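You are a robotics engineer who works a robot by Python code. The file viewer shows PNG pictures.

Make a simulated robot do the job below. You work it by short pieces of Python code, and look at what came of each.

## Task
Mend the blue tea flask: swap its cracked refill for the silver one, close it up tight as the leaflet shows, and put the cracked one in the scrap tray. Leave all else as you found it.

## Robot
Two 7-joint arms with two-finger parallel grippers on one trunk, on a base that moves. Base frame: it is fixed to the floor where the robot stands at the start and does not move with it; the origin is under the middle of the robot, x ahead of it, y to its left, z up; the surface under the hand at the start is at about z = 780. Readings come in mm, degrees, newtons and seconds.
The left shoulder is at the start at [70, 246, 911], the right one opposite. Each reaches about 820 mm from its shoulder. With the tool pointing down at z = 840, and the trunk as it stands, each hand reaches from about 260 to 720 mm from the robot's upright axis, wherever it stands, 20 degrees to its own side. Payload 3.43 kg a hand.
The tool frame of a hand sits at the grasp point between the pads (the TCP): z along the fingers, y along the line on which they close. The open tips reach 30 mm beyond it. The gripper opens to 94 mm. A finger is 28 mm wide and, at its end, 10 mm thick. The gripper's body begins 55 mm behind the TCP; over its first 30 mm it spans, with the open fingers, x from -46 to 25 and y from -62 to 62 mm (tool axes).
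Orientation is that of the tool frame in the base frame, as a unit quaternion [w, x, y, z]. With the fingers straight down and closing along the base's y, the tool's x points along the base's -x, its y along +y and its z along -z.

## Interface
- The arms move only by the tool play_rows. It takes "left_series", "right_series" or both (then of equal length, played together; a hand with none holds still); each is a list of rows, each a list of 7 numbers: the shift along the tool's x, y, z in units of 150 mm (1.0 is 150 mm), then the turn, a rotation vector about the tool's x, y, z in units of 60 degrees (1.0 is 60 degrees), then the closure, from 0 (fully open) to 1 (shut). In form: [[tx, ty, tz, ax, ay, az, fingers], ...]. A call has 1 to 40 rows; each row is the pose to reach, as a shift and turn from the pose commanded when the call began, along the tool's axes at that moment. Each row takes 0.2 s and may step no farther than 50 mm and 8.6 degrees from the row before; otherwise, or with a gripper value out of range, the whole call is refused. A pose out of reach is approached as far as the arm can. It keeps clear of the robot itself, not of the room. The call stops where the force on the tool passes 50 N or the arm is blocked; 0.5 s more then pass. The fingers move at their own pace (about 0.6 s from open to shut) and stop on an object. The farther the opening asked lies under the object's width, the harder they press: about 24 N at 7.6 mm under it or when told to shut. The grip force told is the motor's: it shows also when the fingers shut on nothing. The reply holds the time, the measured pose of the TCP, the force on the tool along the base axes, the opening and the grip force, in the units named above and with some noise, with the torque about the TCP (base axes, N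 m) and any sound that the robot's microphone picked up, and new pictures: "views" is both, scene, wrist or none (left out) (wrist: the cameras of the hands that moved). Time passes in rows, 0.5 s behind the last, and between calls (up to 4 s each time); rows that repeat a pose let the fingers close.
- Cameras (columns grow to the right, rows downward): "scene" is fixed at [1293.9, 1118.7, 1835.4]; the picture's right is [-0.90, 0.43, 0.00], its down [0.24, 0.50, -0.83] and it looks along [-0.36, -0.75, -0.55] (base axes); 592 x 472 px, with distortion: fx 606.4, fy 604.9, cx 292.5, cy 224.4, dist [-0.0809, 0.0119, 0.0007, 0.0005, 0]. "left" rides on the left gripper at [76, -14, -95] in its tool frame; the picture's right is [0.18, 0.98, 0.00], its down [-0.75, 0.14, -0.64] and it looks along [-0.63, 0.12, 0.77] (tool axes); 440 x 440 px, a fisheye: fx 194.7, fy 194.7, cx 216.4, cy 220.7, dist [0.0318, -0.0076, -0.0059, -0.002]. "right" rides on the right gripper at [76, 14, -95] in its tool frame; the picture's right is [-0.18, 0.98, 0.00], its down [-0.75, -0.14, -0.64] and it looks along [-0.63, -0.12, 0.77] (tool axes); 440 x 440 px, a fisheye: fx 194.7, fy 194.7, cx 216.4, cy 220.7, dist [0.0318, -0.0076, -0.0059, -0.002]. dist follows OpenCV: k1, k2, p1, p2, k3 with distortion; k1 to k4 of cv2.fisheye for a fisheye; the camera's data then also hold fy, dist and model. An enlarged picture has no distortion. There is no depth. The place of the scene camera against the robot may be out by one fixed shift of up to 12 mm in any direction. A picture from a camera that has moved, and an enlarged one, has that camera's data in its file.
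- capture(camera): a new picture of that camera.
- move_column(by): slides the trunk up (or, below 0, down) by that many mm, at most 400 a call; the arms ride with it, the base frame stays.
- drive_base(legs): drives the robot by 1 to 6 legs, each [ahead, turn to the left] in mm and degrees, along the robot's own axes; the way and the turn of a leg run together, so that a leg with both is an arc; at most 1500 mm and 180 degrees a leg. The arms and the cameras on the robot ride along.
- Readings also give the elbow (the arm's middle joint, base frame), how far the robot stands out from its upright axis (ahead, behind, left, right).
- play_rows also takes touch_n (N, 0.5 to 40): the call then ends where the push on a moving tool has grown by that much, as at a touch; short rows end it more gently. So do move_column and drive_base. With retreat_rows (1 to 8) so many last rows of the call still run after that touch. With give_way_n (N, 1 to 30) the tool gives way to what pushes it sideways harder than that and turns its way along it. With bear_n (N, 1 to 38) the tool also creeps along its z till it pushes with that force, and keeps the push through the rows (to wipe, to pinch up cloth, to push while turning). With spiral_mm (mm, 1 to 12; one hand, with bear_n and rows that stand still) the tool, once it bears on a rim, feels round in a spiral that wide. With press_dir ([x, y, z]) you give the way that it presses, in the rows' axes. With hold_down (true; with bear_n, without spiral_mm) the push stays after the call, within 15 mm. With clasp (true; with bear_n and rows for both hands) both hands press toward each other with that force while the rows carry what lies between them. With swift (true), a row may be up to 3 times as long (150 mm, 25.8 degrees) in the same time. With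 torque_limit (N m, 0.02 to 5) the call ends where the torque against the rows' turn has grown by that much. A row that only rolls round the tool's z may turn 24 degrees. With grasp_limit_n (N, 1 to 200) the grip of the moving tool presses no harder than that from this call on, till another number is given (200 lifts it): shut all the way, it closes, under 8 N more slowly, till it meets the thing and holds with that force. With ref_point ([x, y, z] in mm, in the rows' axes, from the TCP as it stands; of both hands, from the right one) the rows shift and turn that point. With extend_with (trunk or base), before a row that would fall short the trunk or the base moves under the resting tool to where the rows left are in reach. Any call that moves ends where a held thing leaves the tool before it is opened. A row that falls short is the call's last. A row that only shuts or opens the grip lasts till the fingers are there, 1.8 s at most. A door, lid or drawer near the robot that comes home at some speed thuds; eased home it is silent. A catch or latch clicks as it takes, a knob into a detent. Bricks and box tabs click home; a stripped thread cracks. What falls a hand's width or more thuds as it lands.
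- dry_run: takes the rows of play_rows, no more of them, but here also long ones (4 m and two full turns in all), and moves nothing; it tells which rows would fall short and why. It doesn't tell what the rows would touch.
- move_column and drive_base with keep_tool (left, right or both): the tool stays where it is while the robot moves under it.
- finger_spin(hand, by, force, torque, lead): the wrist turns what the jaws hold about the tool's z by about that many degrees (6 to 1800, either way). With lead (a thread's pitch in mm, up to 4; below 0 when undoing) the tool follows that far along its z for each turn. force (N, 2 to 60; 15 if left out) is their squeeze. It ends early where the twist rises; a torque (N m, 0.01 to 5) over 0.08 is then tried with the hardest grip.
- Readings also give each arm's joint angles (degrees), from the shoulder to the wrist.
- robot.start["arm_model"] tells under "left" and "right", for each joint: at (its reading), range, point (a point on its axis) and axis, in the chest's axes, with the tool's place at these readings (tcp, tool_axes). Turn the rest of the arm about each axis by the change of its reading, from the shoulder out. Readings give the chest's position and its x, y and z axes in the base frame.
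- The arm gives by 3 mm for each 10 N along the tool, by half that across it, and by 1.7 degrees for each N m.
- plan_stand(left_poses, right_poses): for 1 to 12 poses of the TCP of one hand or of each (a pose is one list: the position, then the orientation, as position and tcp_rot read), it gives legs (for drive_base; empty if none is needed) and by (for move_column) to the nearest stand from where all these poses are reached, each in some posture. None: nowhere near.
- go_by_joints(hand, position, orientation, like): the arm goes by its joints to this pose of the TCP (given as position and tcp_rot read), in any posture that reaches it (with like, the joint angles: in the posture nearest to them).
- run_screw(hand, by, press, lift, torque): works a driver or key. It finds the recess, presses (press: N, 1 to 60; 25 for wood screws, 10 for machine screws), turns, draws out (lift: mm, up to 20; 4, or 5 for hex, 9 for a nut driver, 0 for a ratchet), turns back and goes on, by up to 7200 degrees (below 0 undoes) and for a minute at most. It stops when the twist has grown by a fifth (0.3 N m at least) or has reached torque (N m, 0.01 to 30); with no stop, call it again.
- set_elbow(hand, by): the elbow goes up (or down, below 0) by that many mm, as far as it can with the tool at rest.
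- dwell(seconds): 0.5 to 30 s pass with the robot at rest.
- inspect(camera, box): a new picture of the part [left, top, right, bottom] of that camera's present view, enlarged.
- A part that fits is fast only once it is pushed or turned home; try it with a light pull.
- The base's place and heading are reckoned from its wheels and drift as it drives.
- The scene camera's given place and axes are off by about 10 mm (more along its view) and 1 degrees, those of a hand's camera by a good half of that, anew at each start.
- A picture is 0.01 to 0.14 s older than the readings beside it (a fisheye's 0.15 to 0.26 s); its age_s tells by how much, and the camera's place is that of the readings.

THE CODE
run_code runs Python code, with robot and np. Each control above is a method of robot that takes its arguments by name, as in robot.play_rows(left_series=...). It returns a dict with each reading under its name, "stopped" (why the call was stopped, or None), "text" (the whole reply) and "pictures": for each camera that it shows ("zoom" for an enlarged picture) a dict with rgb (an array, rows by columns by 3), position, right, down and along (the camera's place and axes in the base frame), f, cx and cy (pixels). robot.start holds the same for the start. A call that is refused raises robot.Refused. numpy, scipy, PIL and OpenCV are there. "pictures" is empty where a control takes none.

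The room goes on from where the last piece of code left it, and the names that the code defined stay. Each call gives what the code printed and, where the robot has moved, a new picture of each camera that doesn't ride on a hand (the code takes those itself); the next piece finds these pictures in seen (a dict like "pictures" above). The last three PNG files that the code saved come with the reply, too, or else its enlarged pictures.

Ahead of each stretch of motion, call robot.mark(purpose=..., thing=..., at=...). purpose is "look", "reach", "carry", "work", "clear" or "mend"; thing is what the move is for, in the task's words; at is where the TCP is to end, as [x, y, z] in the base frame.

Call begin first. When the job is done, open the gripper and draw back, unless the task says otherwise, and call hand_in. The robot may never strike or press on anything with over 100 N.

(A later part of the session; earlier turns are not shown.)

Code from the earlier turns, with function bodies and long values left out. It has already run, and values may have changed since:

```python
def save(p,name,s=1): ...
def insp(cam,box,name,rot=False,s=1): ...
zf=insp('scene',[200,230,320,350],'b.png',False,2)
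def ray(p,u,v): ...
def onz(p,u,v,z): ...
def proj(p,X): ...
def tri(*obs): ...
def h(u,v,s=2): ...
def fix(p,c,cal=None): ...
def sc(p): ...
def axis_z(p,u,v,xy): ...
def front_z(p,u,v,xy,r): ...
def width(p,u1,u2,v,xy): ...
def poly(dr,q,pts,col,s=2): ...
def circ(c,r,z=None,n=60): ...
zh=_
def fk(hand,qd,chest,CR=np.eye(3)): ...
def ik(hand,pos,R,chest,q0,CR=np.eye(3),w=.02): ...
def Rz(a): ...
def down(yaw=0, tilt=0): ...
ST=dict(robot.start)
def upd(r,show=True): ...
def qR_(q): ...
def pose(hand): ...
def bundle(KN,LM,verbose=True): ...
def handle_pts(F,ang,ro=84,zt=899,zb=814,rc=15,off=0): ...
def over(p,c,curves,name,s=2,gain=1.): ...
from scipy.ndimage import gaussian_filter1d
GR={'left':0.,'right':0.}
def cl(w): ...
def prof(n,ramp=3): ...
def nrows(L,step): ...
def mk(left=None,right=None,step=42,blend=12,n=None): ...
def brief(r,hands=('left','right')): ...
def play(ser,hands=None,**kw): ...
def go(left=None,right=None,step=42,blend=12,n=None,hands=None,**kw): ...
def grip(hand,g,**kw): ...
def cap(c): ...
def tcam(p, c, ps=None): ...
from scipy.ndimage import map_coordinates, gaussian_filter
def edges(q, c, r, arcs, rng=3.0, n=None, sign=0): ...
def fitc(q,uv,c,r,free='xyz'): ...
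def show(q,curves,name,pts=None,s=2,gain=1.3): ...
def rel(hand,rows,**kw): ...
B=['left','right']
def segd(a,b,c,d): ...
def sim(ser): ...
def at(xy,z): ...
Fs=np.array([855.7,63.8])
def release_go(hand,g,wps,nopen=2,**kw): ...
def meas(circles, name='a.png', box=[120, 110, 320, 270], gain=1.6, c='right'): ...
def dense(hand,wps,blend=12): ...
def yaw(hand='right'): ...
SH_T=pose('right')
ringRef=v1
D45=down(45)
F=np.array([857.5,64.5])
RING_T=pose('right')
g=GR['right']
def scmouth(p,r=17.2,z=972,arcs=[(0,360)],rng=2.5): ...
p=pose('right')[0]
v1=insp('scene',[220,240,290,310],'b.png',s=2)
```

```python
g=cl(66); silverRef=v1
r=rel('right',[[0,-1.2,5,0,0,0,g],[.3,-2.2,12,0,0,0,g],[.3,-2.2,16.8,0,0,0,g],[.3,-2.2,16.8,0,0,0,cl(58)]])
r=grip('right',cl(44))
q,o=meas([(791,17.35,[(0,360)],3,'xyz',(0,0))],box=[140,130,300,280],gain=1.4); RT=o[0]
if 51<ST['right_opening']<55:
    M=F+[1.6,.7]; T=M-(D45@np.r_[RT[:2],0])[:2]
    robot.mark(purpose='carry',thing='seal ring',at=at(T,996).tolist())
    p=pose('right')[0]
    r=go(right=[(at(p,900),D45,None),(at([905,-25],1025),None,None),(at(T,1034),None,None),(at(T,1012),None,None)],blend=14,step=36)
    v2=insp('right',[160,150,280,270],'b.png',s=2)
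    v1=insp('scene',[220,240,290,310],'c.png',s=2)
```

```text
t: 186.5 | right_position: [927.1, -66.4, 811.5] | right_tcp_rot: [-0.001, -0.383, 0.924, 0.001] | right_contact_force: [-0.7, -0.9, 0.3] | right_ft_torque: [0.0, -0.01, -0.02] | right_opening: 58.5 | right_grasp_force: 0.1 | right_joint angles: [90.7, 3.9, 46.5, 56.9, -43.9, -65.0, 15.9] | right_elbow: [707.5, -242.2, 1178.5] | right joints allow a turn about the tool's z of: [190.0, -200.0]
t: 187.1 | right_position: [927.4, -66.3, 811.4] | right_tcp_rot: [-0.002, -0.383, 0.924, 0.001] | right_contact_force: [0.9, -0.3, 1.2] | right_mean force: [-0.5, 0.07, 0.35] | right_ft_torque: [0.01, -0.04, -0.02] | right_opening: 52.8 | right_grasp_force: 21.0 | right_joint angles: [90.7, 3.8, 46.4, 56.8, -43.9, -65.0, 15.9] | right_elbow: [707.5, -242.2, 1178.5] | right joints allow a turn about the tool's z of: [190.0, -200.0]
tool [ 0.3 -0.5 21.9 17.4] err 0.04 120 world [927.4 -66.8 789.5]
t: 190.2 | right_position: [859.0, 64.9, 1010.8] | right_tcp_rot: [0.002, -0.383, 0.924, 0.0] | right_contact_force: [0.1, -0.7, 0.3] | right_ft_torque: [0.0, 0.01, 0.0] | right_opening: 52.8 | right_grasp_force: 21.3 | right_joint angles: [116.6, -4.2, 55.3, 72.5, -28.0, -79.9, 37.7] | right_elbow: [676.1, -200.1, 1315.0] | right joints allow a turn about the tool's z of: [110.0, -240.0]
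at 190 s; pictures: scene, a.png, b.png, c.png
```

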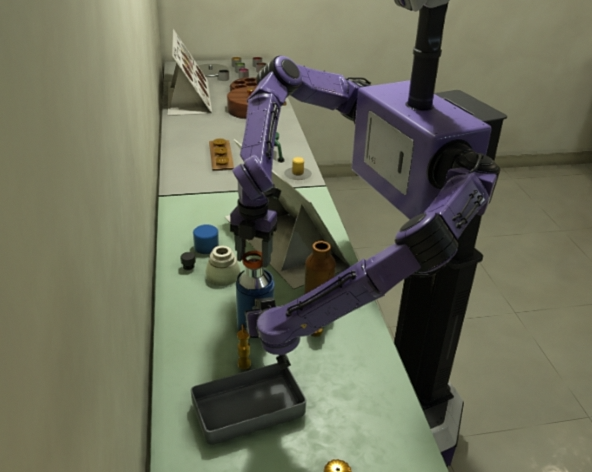

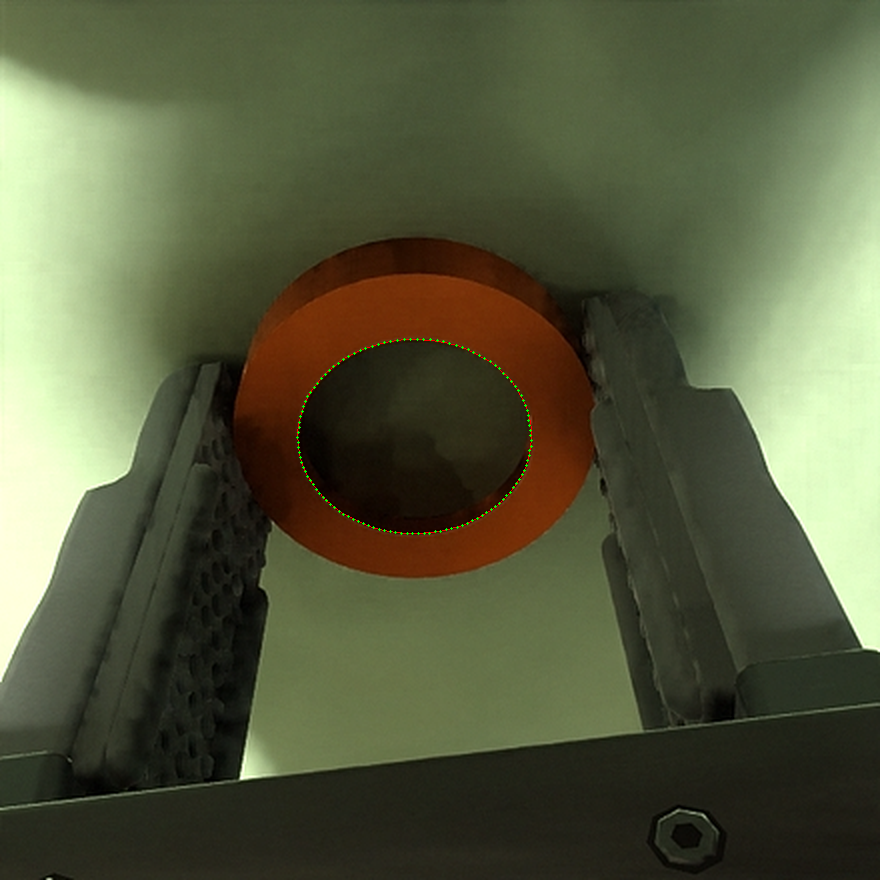

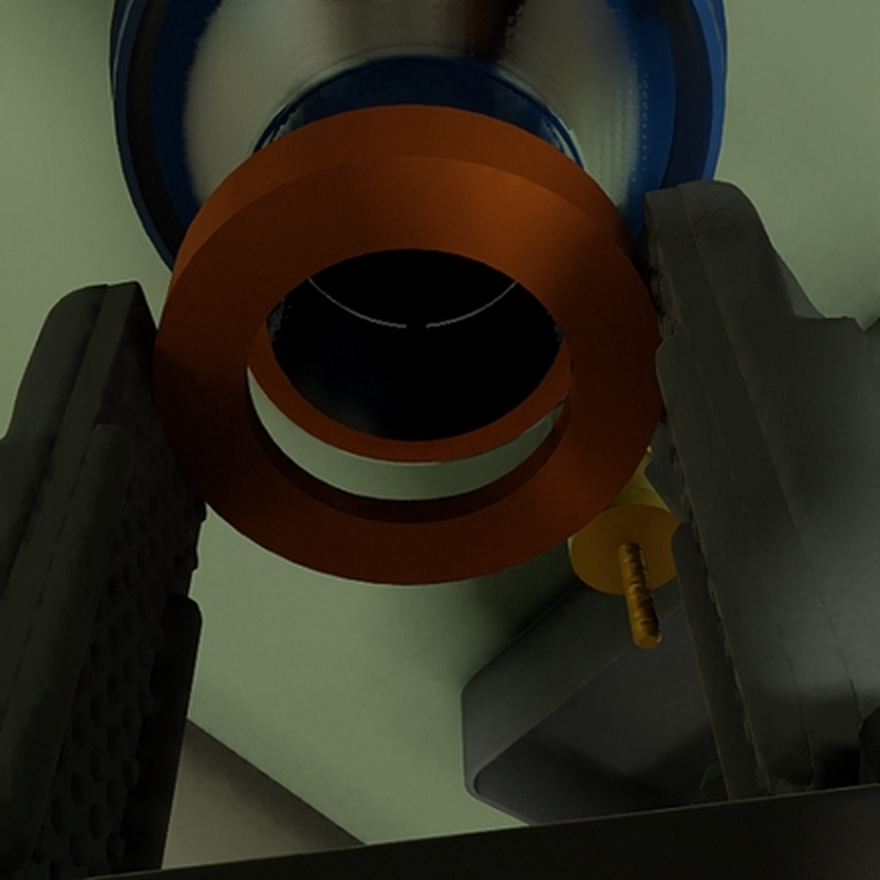

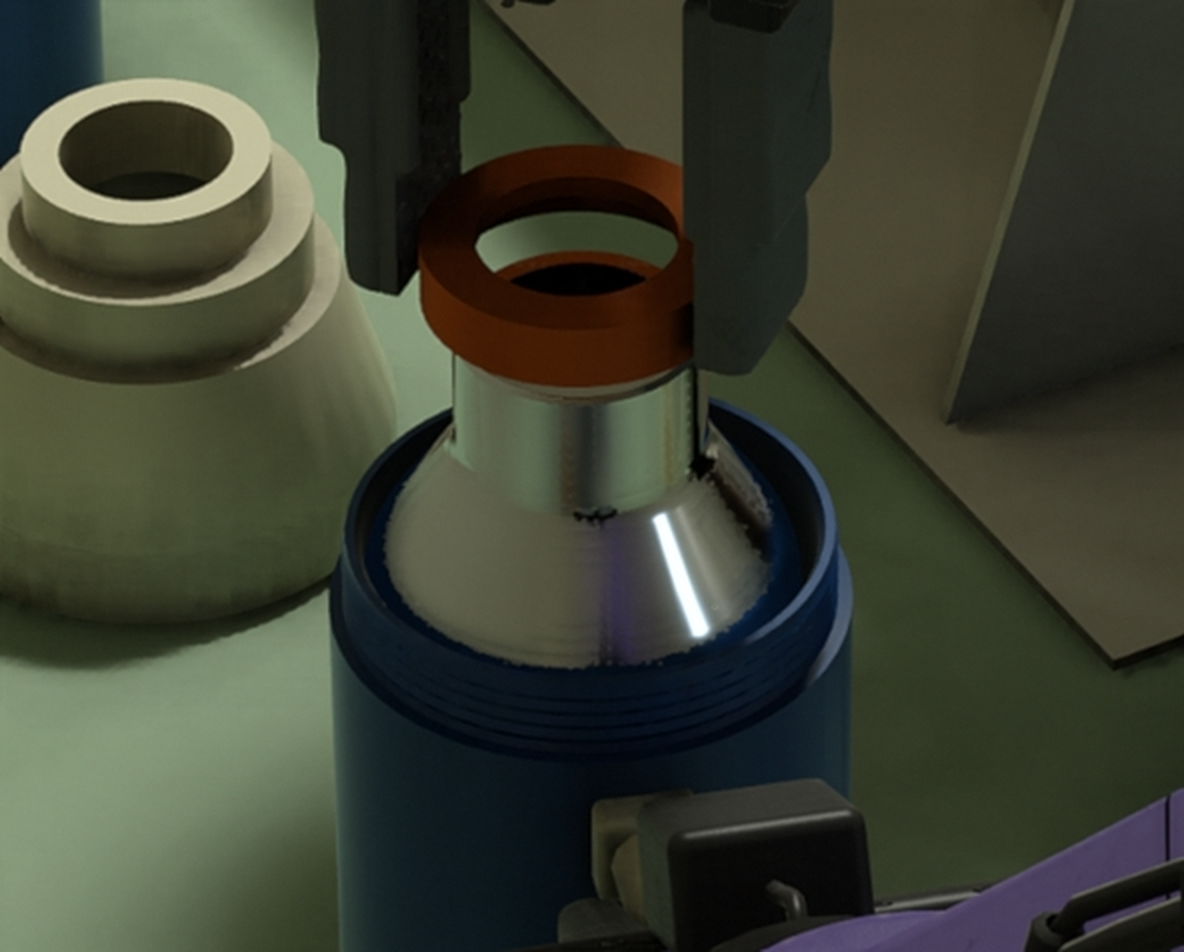

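```python
q=tcam(v2,'right'); x=np.array([0,0,40,17.2])
for rg in (2.5,1):
    e=edges(q,x[:3],x[3],[(125,255)],rg,sign=1); x,err=fitc(q,e,x[:3],x[3],'xy')
print(x,err,fitc(q,e,x[:3],x[3],'xyz'))
g=GR['right']
d=np.clip(x[:2]-RT[:2],-.8,.8)*.6; print(d)
r=rel('right',[[d[0],d[1],z,0,0,0,g] for z in np.arange(2,19,2)],touch_n=4)
v1=insp('scene',[220,240,290,310],'c.png',s=2)
```

```text
[-1.8  0.  40.  17.2] 0.04 (array([-0.6,  0.2, 38.3, 17.2]), 0.02)
[-0.5  0.3]
t: 192.7 | right_position: [861.0, 64.3, 997.5] | right_tcp_rot: [0.003, -0.383, 0.924, 0.001] | right_contact_force: [-0.3, 0.3, -0.7] | right_ft_torque: [0.03, 0.05, -0.03] | right_opening: 52.8 | right_grasp_force: 21.1 | right_joint angles: [115.4, -4.8, 54.3, 72.2, -29.0, -78.2, 37.1] | right_elbow: [680.9, -198.9, 1306.8] | right joints allow a turn about the tool's z of: [110.0, -240.0] | stopped in row 9 (right hand): the force on the tool changed by as much as was asked; the commanded pose now lies on the row's line, as far along as the tool got
at 193 s; pictures: scene, c.png
```

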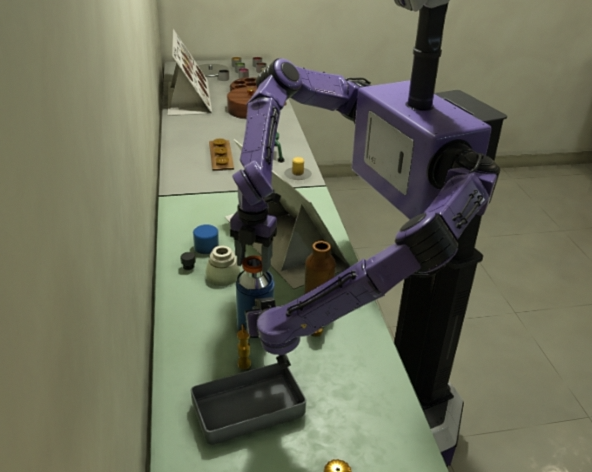

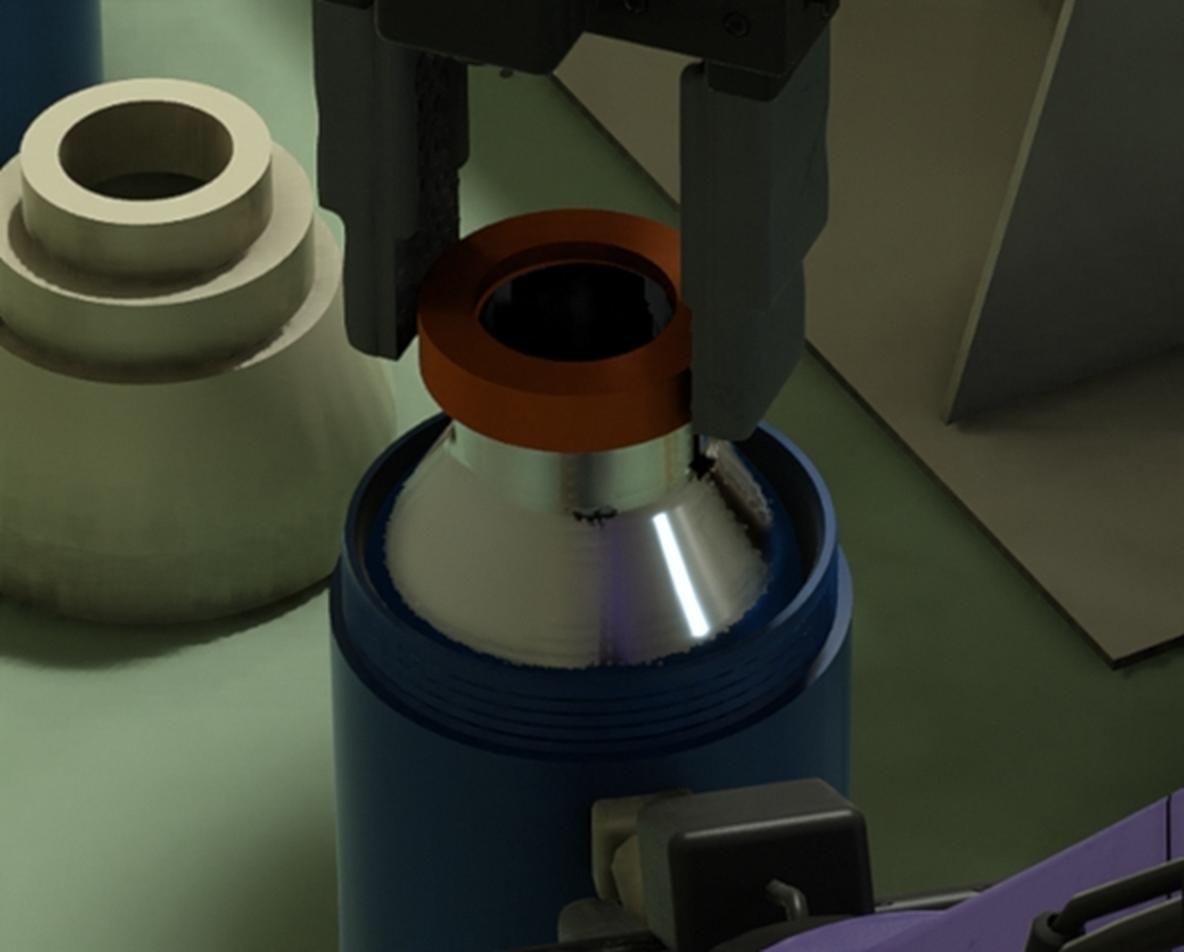

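```python
robot.mark(purpose='reach',thing='shoulder of the flask',at=SH_T[0].tolist())
p=pose('right')[0]
r=release_go('right',cl(70),[(at(p,1030),down(48),None),(at([860,-70],1020),down(85),cl(80)),(at(SH_T[0],930),down(110),None),(at(SH_T[0],885),None,None)],nopen=1,blend=14)
q,o=meas([(858,17.3,[(0,360)],4,'xyz',(0,0)),(827,38.2,[(-60,60)],2.5,'xyz',(0,0))],box=[140,130,300,280],gain=1.4)
v1=insp('scene',[220,240,290,310],'b.png',s=2); print(scmouth(v1,17.35,975.7,[(-20,160)]))
```

```text
t: 196.1 | right_position: [859.0, -165.4, 883.4] | right_tcp_rot: [0.002, 0.818, -0.575, 0.0] | right_contact_force: [-0.9, 0.1, 0.3] | right_ft_torque: [0.0, 0.01, -0.02] | right_opening: 80.0 | right_grasp_force: 0.0 | right_joint angles: [101.5, 34.6, 55.1, 94.7, -61.7, -72.4, -35.0] | right_elbow: [665.3, -390.2, 1229.3] | right joints allow a turn about the tool's z of: [280.0, -140.0]
tool [-0.9 -1.6 26.1 17.3] err 0.06 116 world [ 860.1 -164.1  857.3]
tool [-1.6 -1.8 57.2 38.2] err 0.01 40 world [ 860.1 -163.5  826.2]
(array([857.7,  62.9, 975.7,  17.4]), 0.03)
at 196 s; pictures: scene, a.png, b.png
```

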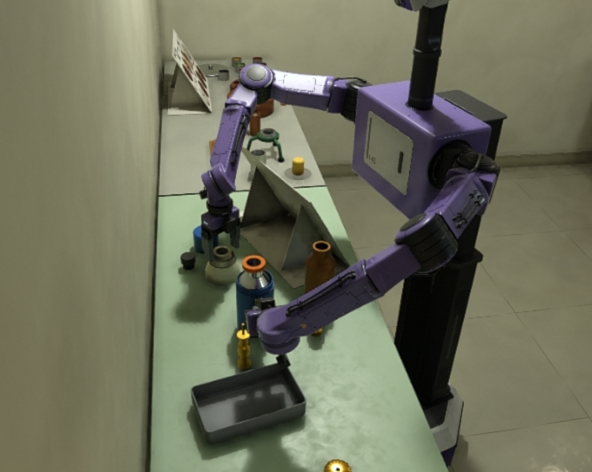

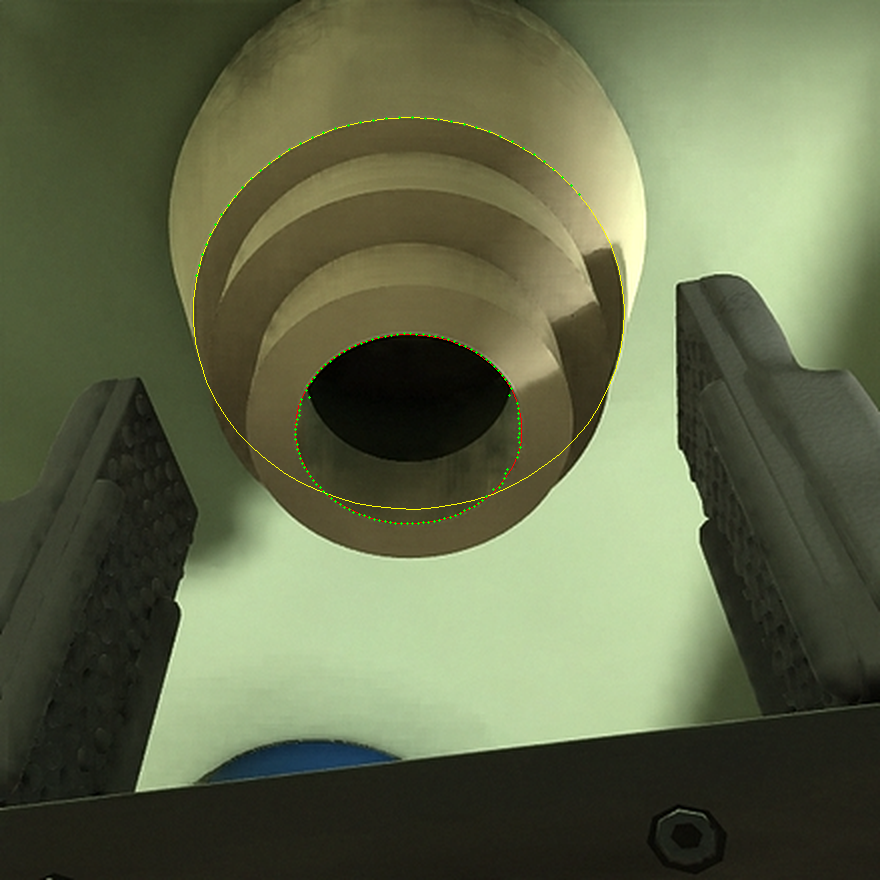

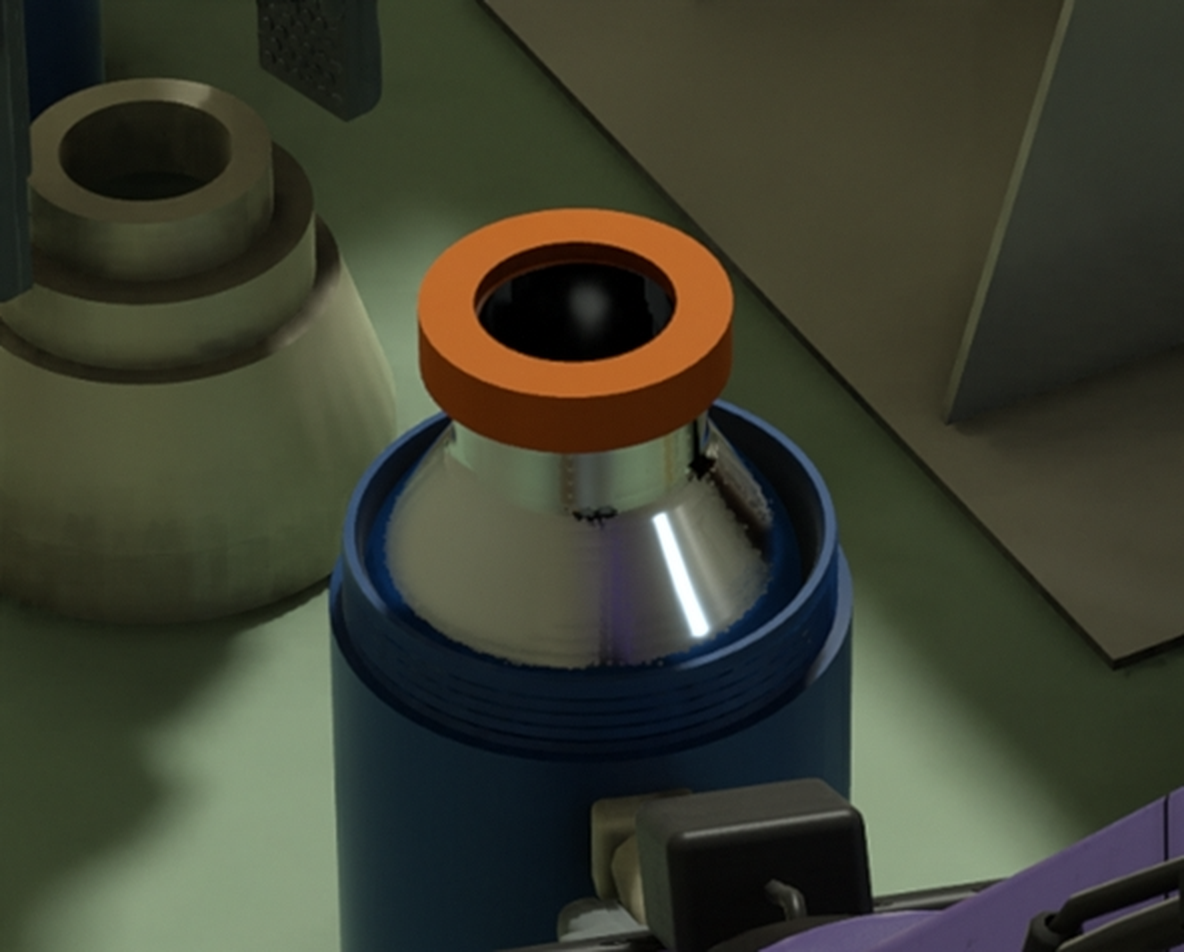

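```python
g=cl(77)
r=rel('right',[[-.4,-.4,6,0,0,0,g],[-.8,-.9,15,0,0,0,g],[-.8,-.9,20.5,0,0,0,g],[-.8,-.9,20.5,0,0,0,cl(70)]])
r=grip('right',cl(52))
q,o=meas([(860,17.3,[(0,360)],3,'xyz',(0,0)),(829,38.2,[(-55,50)],2.5,'xyz',(0,0))],box=[140,130,300,280],gain=1.4); SHT=o
if 62<ST['right_opening']<68:
    DW=down(200); T=np.array([857.6,64.9])-(DW@np.r_[o[0][:2],0])[:2]
    robot.mark(purpose='carry',thing='shoulder of the flask',at=at(T,1007).tolist())
    p=pose('right')[0]
    r=go(right=[(at(p,930),down(113),None),(at([858,-50],1075),down(170),None),(at(T,1090),DW,None),(at(T,1030),None,None)],blend=12,step=36)
    v1=insp('scene',[220,230,290,300],'c.png',s=2)
    q,o2=meas([(909,45.6,[(-40,40)],2,'xy',(0,0)),(782,45.6,[(-50,50)],3,'xy',(0,0))],name='b.png',box=[150,110,290,250],gain=1.6)
```

```text
t: 197.5 | right_position: [859.3, -162.9, 865.0] | right_tcp_rot: [0.002, 0.818, -0.575, 0.0] | right_contact_force: [-0.1, 0.8, 0.2] | right_ft_torque: [0.01, -0.01, 0.0] | right_opening: 70.1 | right_grasp_force: 0.1 | right_joint angles: [99.4, 33.2, 54.3, 93.1, -63.4, -69.9, -35.6] | right_elbow: [669.2, -384.3, 1220.1] | right joints allow a turn about the tool's z of: [280.0, -140.0]
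t: 198.1 | right_position: [859.3, -162.8, 865.0] | right_tcp_rot: [0.001, 0.819, -0.574, 0.0] | right_contact_force: [0.4, -0.3, 0.8] | right_mean force: [0.01, -0.14, -0.18] | right_ft_torque: [-0.01, 0.0, -0.03] | right_opening: 64.1 | right_grasp_force: 24.0 | right_joint angles: [99.4, 33.2, 54.3, 93.0, -63.4, -69.9, -35.6] | right_elbow: [669.2, -384.3, 1220.1] | right joints allow a turn about the tool's z of: [280.0, -140.0]
tool [ 0.3 -0.2  5.1 17.3] err 0.04 116 world [ 859.6 -163.   859.9]
tool [-0.6 -0.5 36.4 38.2] err 0.01 35 world [ 859.5 -162.2  828.6]
t: 202.2 | right_position: [858.9, 63.2, 1028.8] | right_tcp_rot: [0.0, 0.985, 0.172, -0.002] | right_contact_force: [0.4, -0.4, -1.1] | right_ft_torque: [0.03, -0.01, -0.03] | right_opening: 64.1 | right_grasp_force: 23.7 | right_joint angles: [101.0, 3.3, 79.3, 72.3, -44.8, -101.2, -101.5] | right_elbow: [703.6, -233.2, 1245.0] | right joints allow a turn about the tool's z of: [240.0, -100.0]
tool [  0.7  -1.7 119.8  45.6] err 0.04 26 world [858.5  65.  909. ]
tool [  2.2  -1.6 246.8  45.6] err 0.04 16 world [859.4  65.3 782. ]
at 202 s; pictures: scene, a.png, c.png, b.png
```

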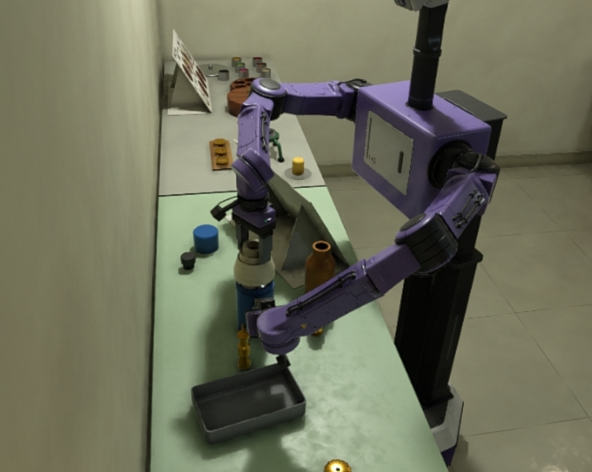

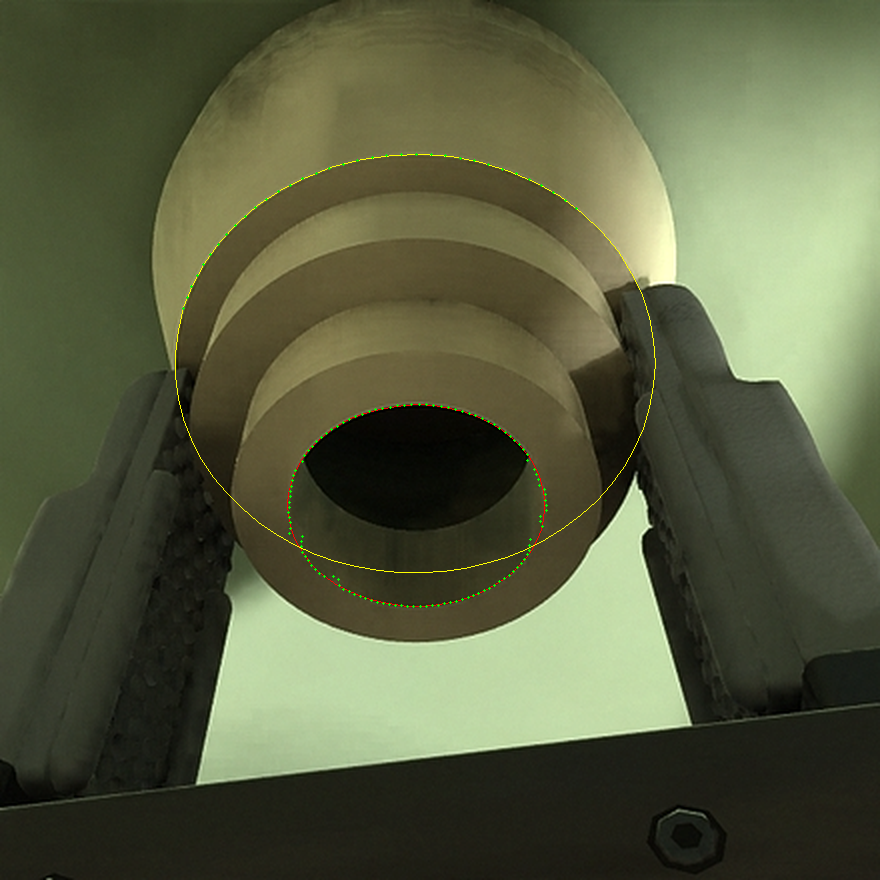

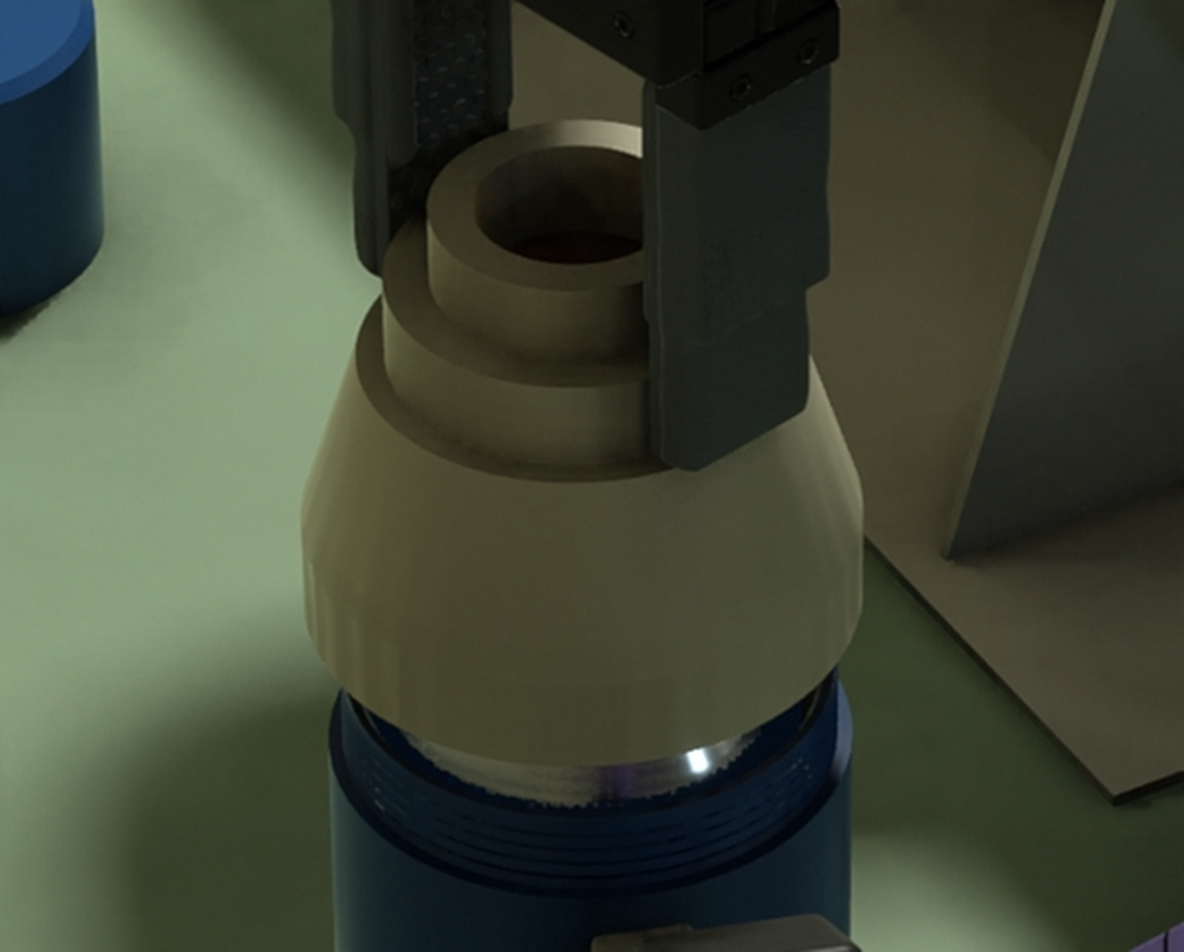

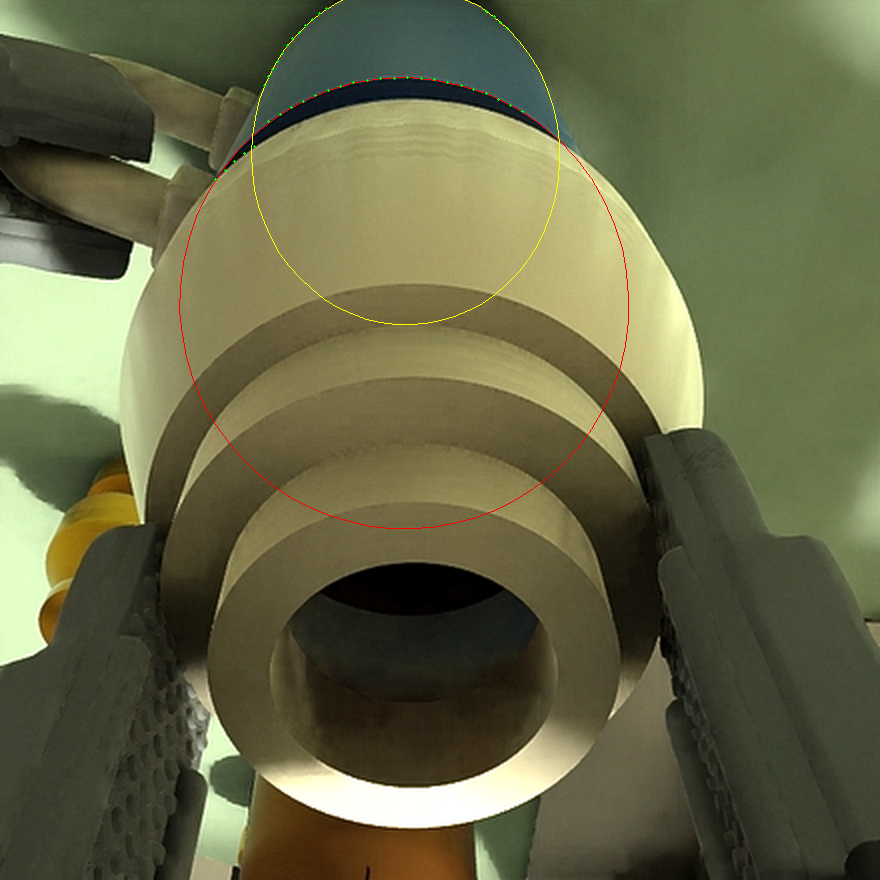

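```python
g=GR['right']
r=rel('right',[[-.3,-1.1,z,0,0,0,g] for z in [3,6,9,11,13,15,17,19,21,23,25]],touch_n=4,hands=B)
v1=insp('scene',[220,230,290,300],'c.png',s=2)
v3=insp('left',[150,180,290,290],'a.png',True,s=2)
v2=insp('right',[150,110,290,250],'b.png',s=2)
```

```text
t: 205.0 | left_position: [875.2, 153.2, 898.2] | left_tcp_rot: [0.312, 0.672, 0.55, -0.385] | left_contact_force: [0.8, 0.8, 0.3] | left_ft_torque: [0.02, -0.01, -0.04] | left_opening: 13.8 | left_grasp_force: 23.9 | left_joint angles: [95.9, 37.9, 43.0, 74.1, 23.1, -70.5, -101.0] | left_elbow: [659.9, 409.9, 1199.8] | right_position: [857.3, 64.1, 1008.2] | right_tcp_rot: [0.001, 0.985, 0.17, -0.003] | right_contact_force: [0.1, -0.6, 0.7] | right_ft_torque: [-0.14, 0.03, 0.03] | right_opening: 64.1 | right_grasp_force: 24.2 | right_joint angles: [98.4, 3.0, 79.4, 72.2, -47.7, -100.2, -101.5] | right_elbow: [701.1, -231.6, 1234.8] | right joints allow a turn about the tool's z of: [240.0, -80.0] | stopped in row 11 (right hand): the force on the tool changed by as much as was asked; the commanded pose now lies on the row's line, as far along as the tool got
at 205 s; pictures: scene, c.png, a.png, b.png
```

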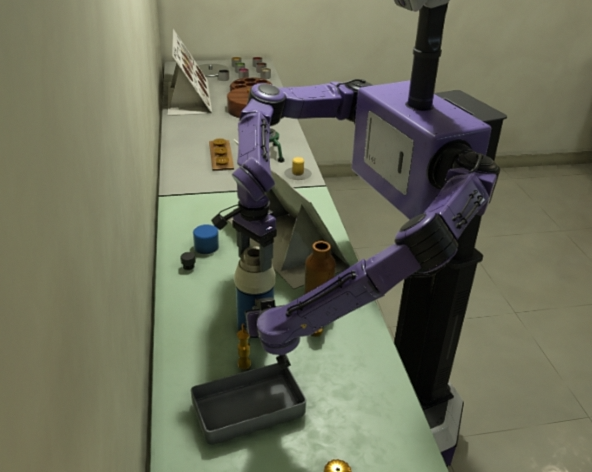

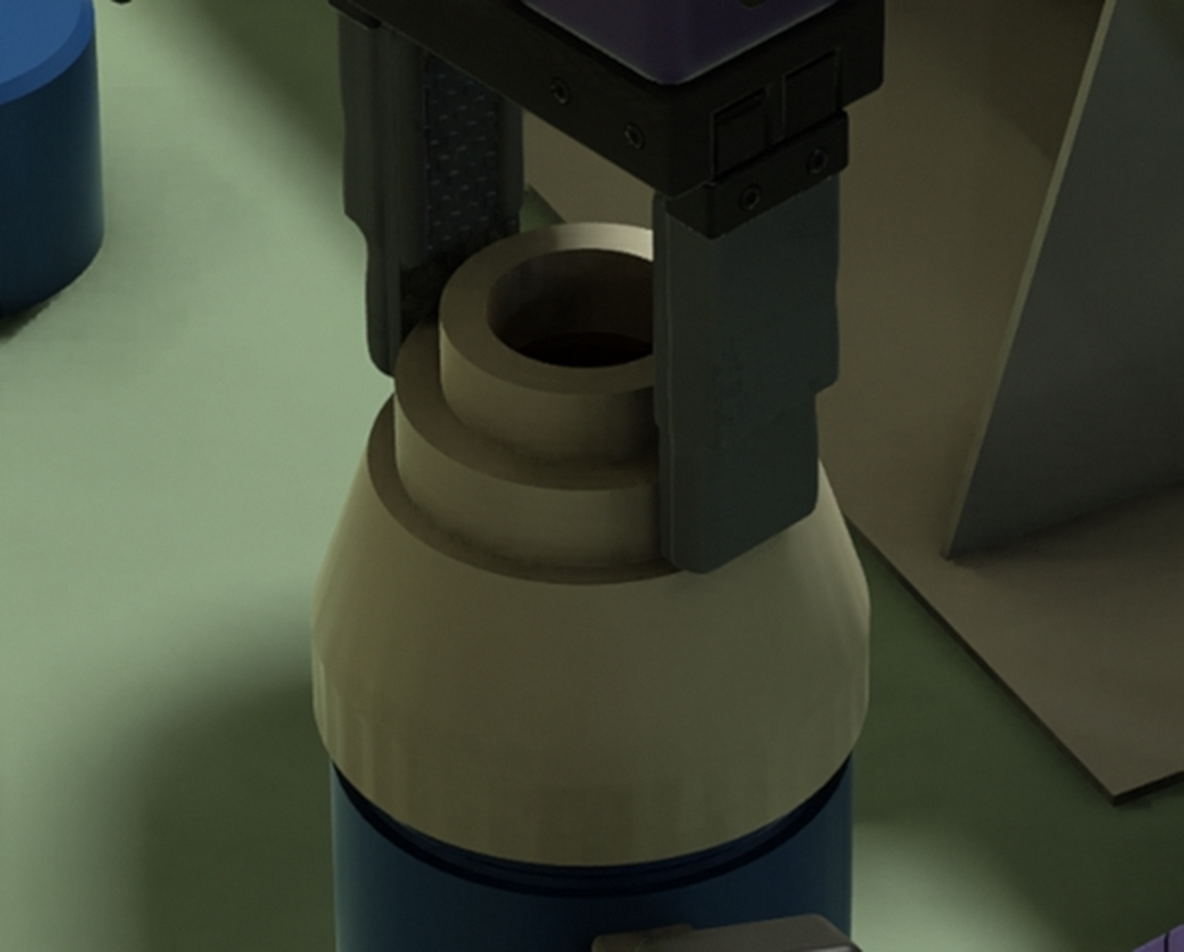

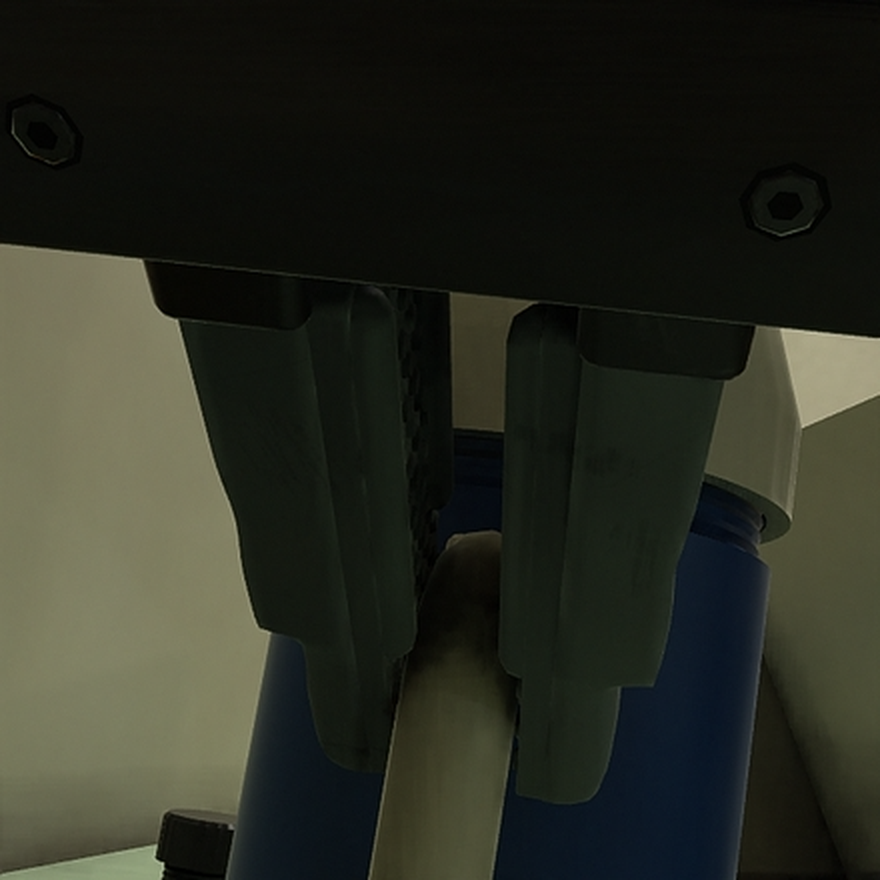

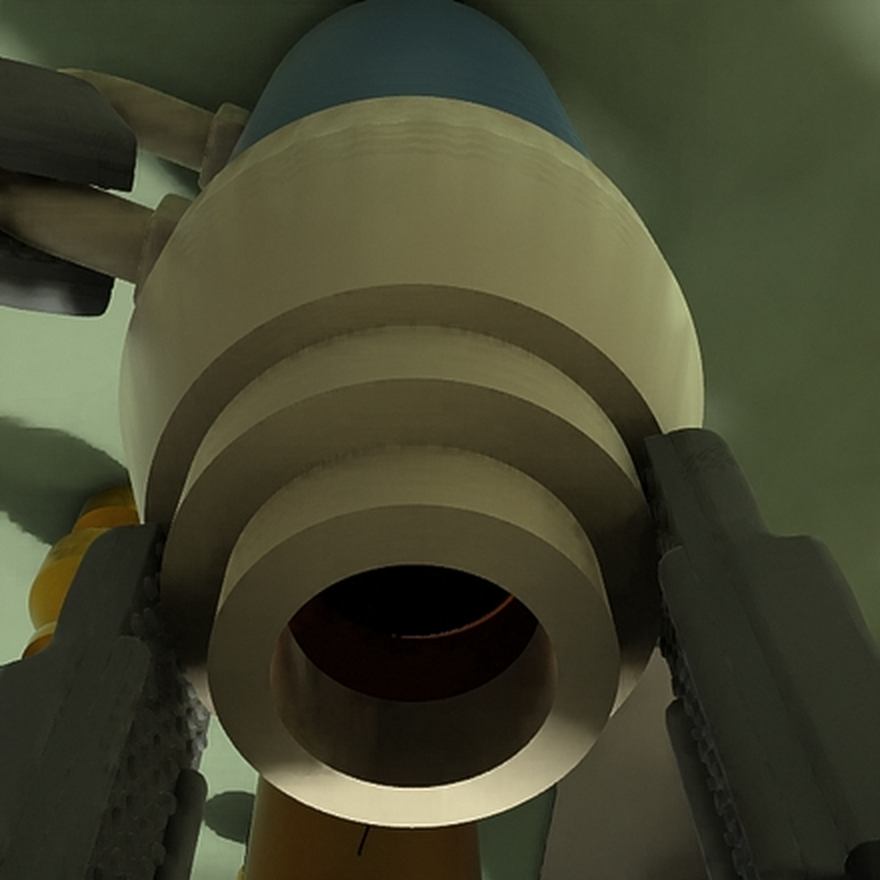

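```python
robot.mark(purpose='work',thing='shoulder of the flask',at=[857.5,64.5,999])
r=rel('right',[[0,0,0,0,0,a,g] for a in [8,22,40,60,80,100,120,140,160,178,192,200]],bear_n=5,torque_limit=.5,hands=B)
v1=insp('scene',[220,230,290,300],'c.png',s=2)
def skirt(p):
    q=sc(p); img=np.asarray(p['rgb']).astype(float); out=[]
    for a in np.radians(np.arange(30,110,5)):
        zs=np.linspace(906,926,201); uv=proj(q,np.c_[np.full(201,Fs[0]+48.5*np.cos(a)),np.full(201,Fs[1]+48.5*np.sin(a)),zs])
        v=gaussian_filter1d(map_coordinates(img[...,0],[uv[:,1],uv[:,0]],order=1),3); out.append(zs[np.gradient(v).argmax()])
    return np.array(out)
print(skirt(v1),'orig',skirt(zh),skirt(zf))
```

```text
t: 207.9 | left_position: [876.3, 153.4, 899.6] | left_tcp_rot: [0.312, 0.673, 0.549, -0.386] | left_contact_force: [-0.4, 0.5, 0.2] | left_ft_torque: [-0.12, -0.06, -0.07] | left_opening: 13.8 | left_grasp_force: 24.2 | left_joint angles: [95.8, 37.9, 43.0, 74.0, 23.1, -70.7, -101.1] | left_elbow: [661.1, 405.3, 1201.7] | right_position: [856.5, 64.3, 1006.8] | right_tcp_rot: [0.002, 0.003, 1.0, 0.001] | right_contact_force: [1.6, -1.6, 2.7] | right_ft_torque: [-0.11, -0.19, 0.03] | right_opening: 64.1 | right_grasp_force: 24.2 | right_joint angles: [129.1, -17.0, 35.4, 72.9, -2.1, -68.0, 65.2] | right_elbow: [642.8, -142.9, 1348.8] | right joints allow a turn about the tool's z of: [10.0, -280.0]
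[919.4 919.3 919.1 919.2 919.2 919.1 919.  919.1 919.  918.9 918.8 918.8 918.7 918.5 918.5 918.5] orig [911.1 911.2 911.2 911.3 911.2 911.3 911.3 911.4 911.4 911.4 911.4 911.5 911.5 911.5 911.5 911.6] [911.2 911.2 911.3 911.3 911.4 911.4 911.3 911.5 911.4 911.7 911.7 911.6 911.8 911.8 911.6 911.7]
at 208 s; pictures: scene, c.png
```

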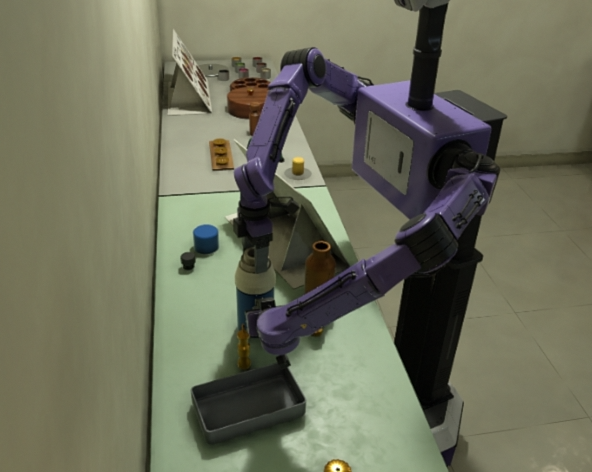

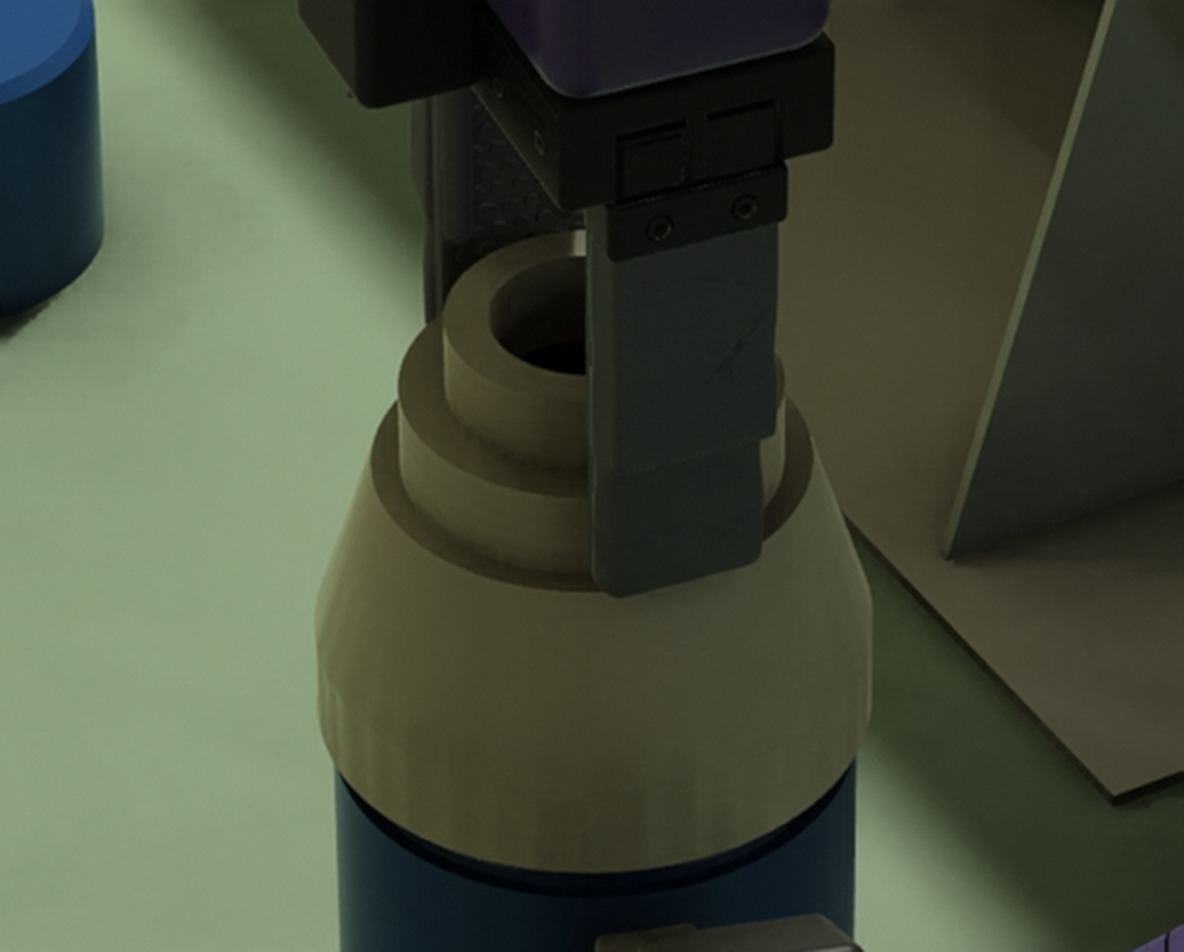

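```python
r=upd(robot.finger_spin(hand='right',by=1200,force=24,torque=.9,lead=3),False); brief(r)
v1=insp('scene',[220,230,290,300],'c.png',s=2); print(skirt(v1),yaw())
v3=insp('left',[150,180,290,290],'a.png',True,s=2)
v2=insp('right',[150,110,290,250],'b.png',s=2)
```

```text
t: 258.5 | left_position: [876.4, 153.1, 899.7] | left_tcp_rot: [0.312, 0.673, 0.549, -0.385] | left_contact_force: [-1.4, 0.0, 0.0] | left_mean force: [-1.85, 0.32, 0.52] | left_ft_torque: [-0.01, -0.09, -0.11] | left_opening: 13.7 | left_grasp_force: 23.8 | left_joint angles: [95.5, 37.8, 43.1, 73.8, 23.1, -70.5, -101.4] | left_elbow: [658.4, 408.8, 1200.1] | right_position: [857.7, 66.4, 998.8] | right_tcp_rot: [0.002, 0.995, -0.102, -0.001] | right_contact_force: [-0.3, -1.0, 0.2] | right_mean force: [0.6, -0.41, 0.54] | right_ft_torque: [-0.02, 0.02, 0.0] | right_opening: 80.9 | right_grasp_force: 0.1 | right_joint angles: [104.4, 0.7, 69.3, 72.2, -42.6, -90.6, -75.5] | right_elbow: [699.8, -222.2, 1261.3] | fingers rolled: 904.0 | strokes: 8 | stopped: the twist at the wrist rose to the torque asked for
[912.9 912.6 912.5 912.3 912.2 912.  911.9 911.9 911.7 911.6 911.5 911.4 911.2 911.1 911.  910.8] 168.2936279393989
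at 259 s; pictures: scene, c.png, a.png, b.png
```

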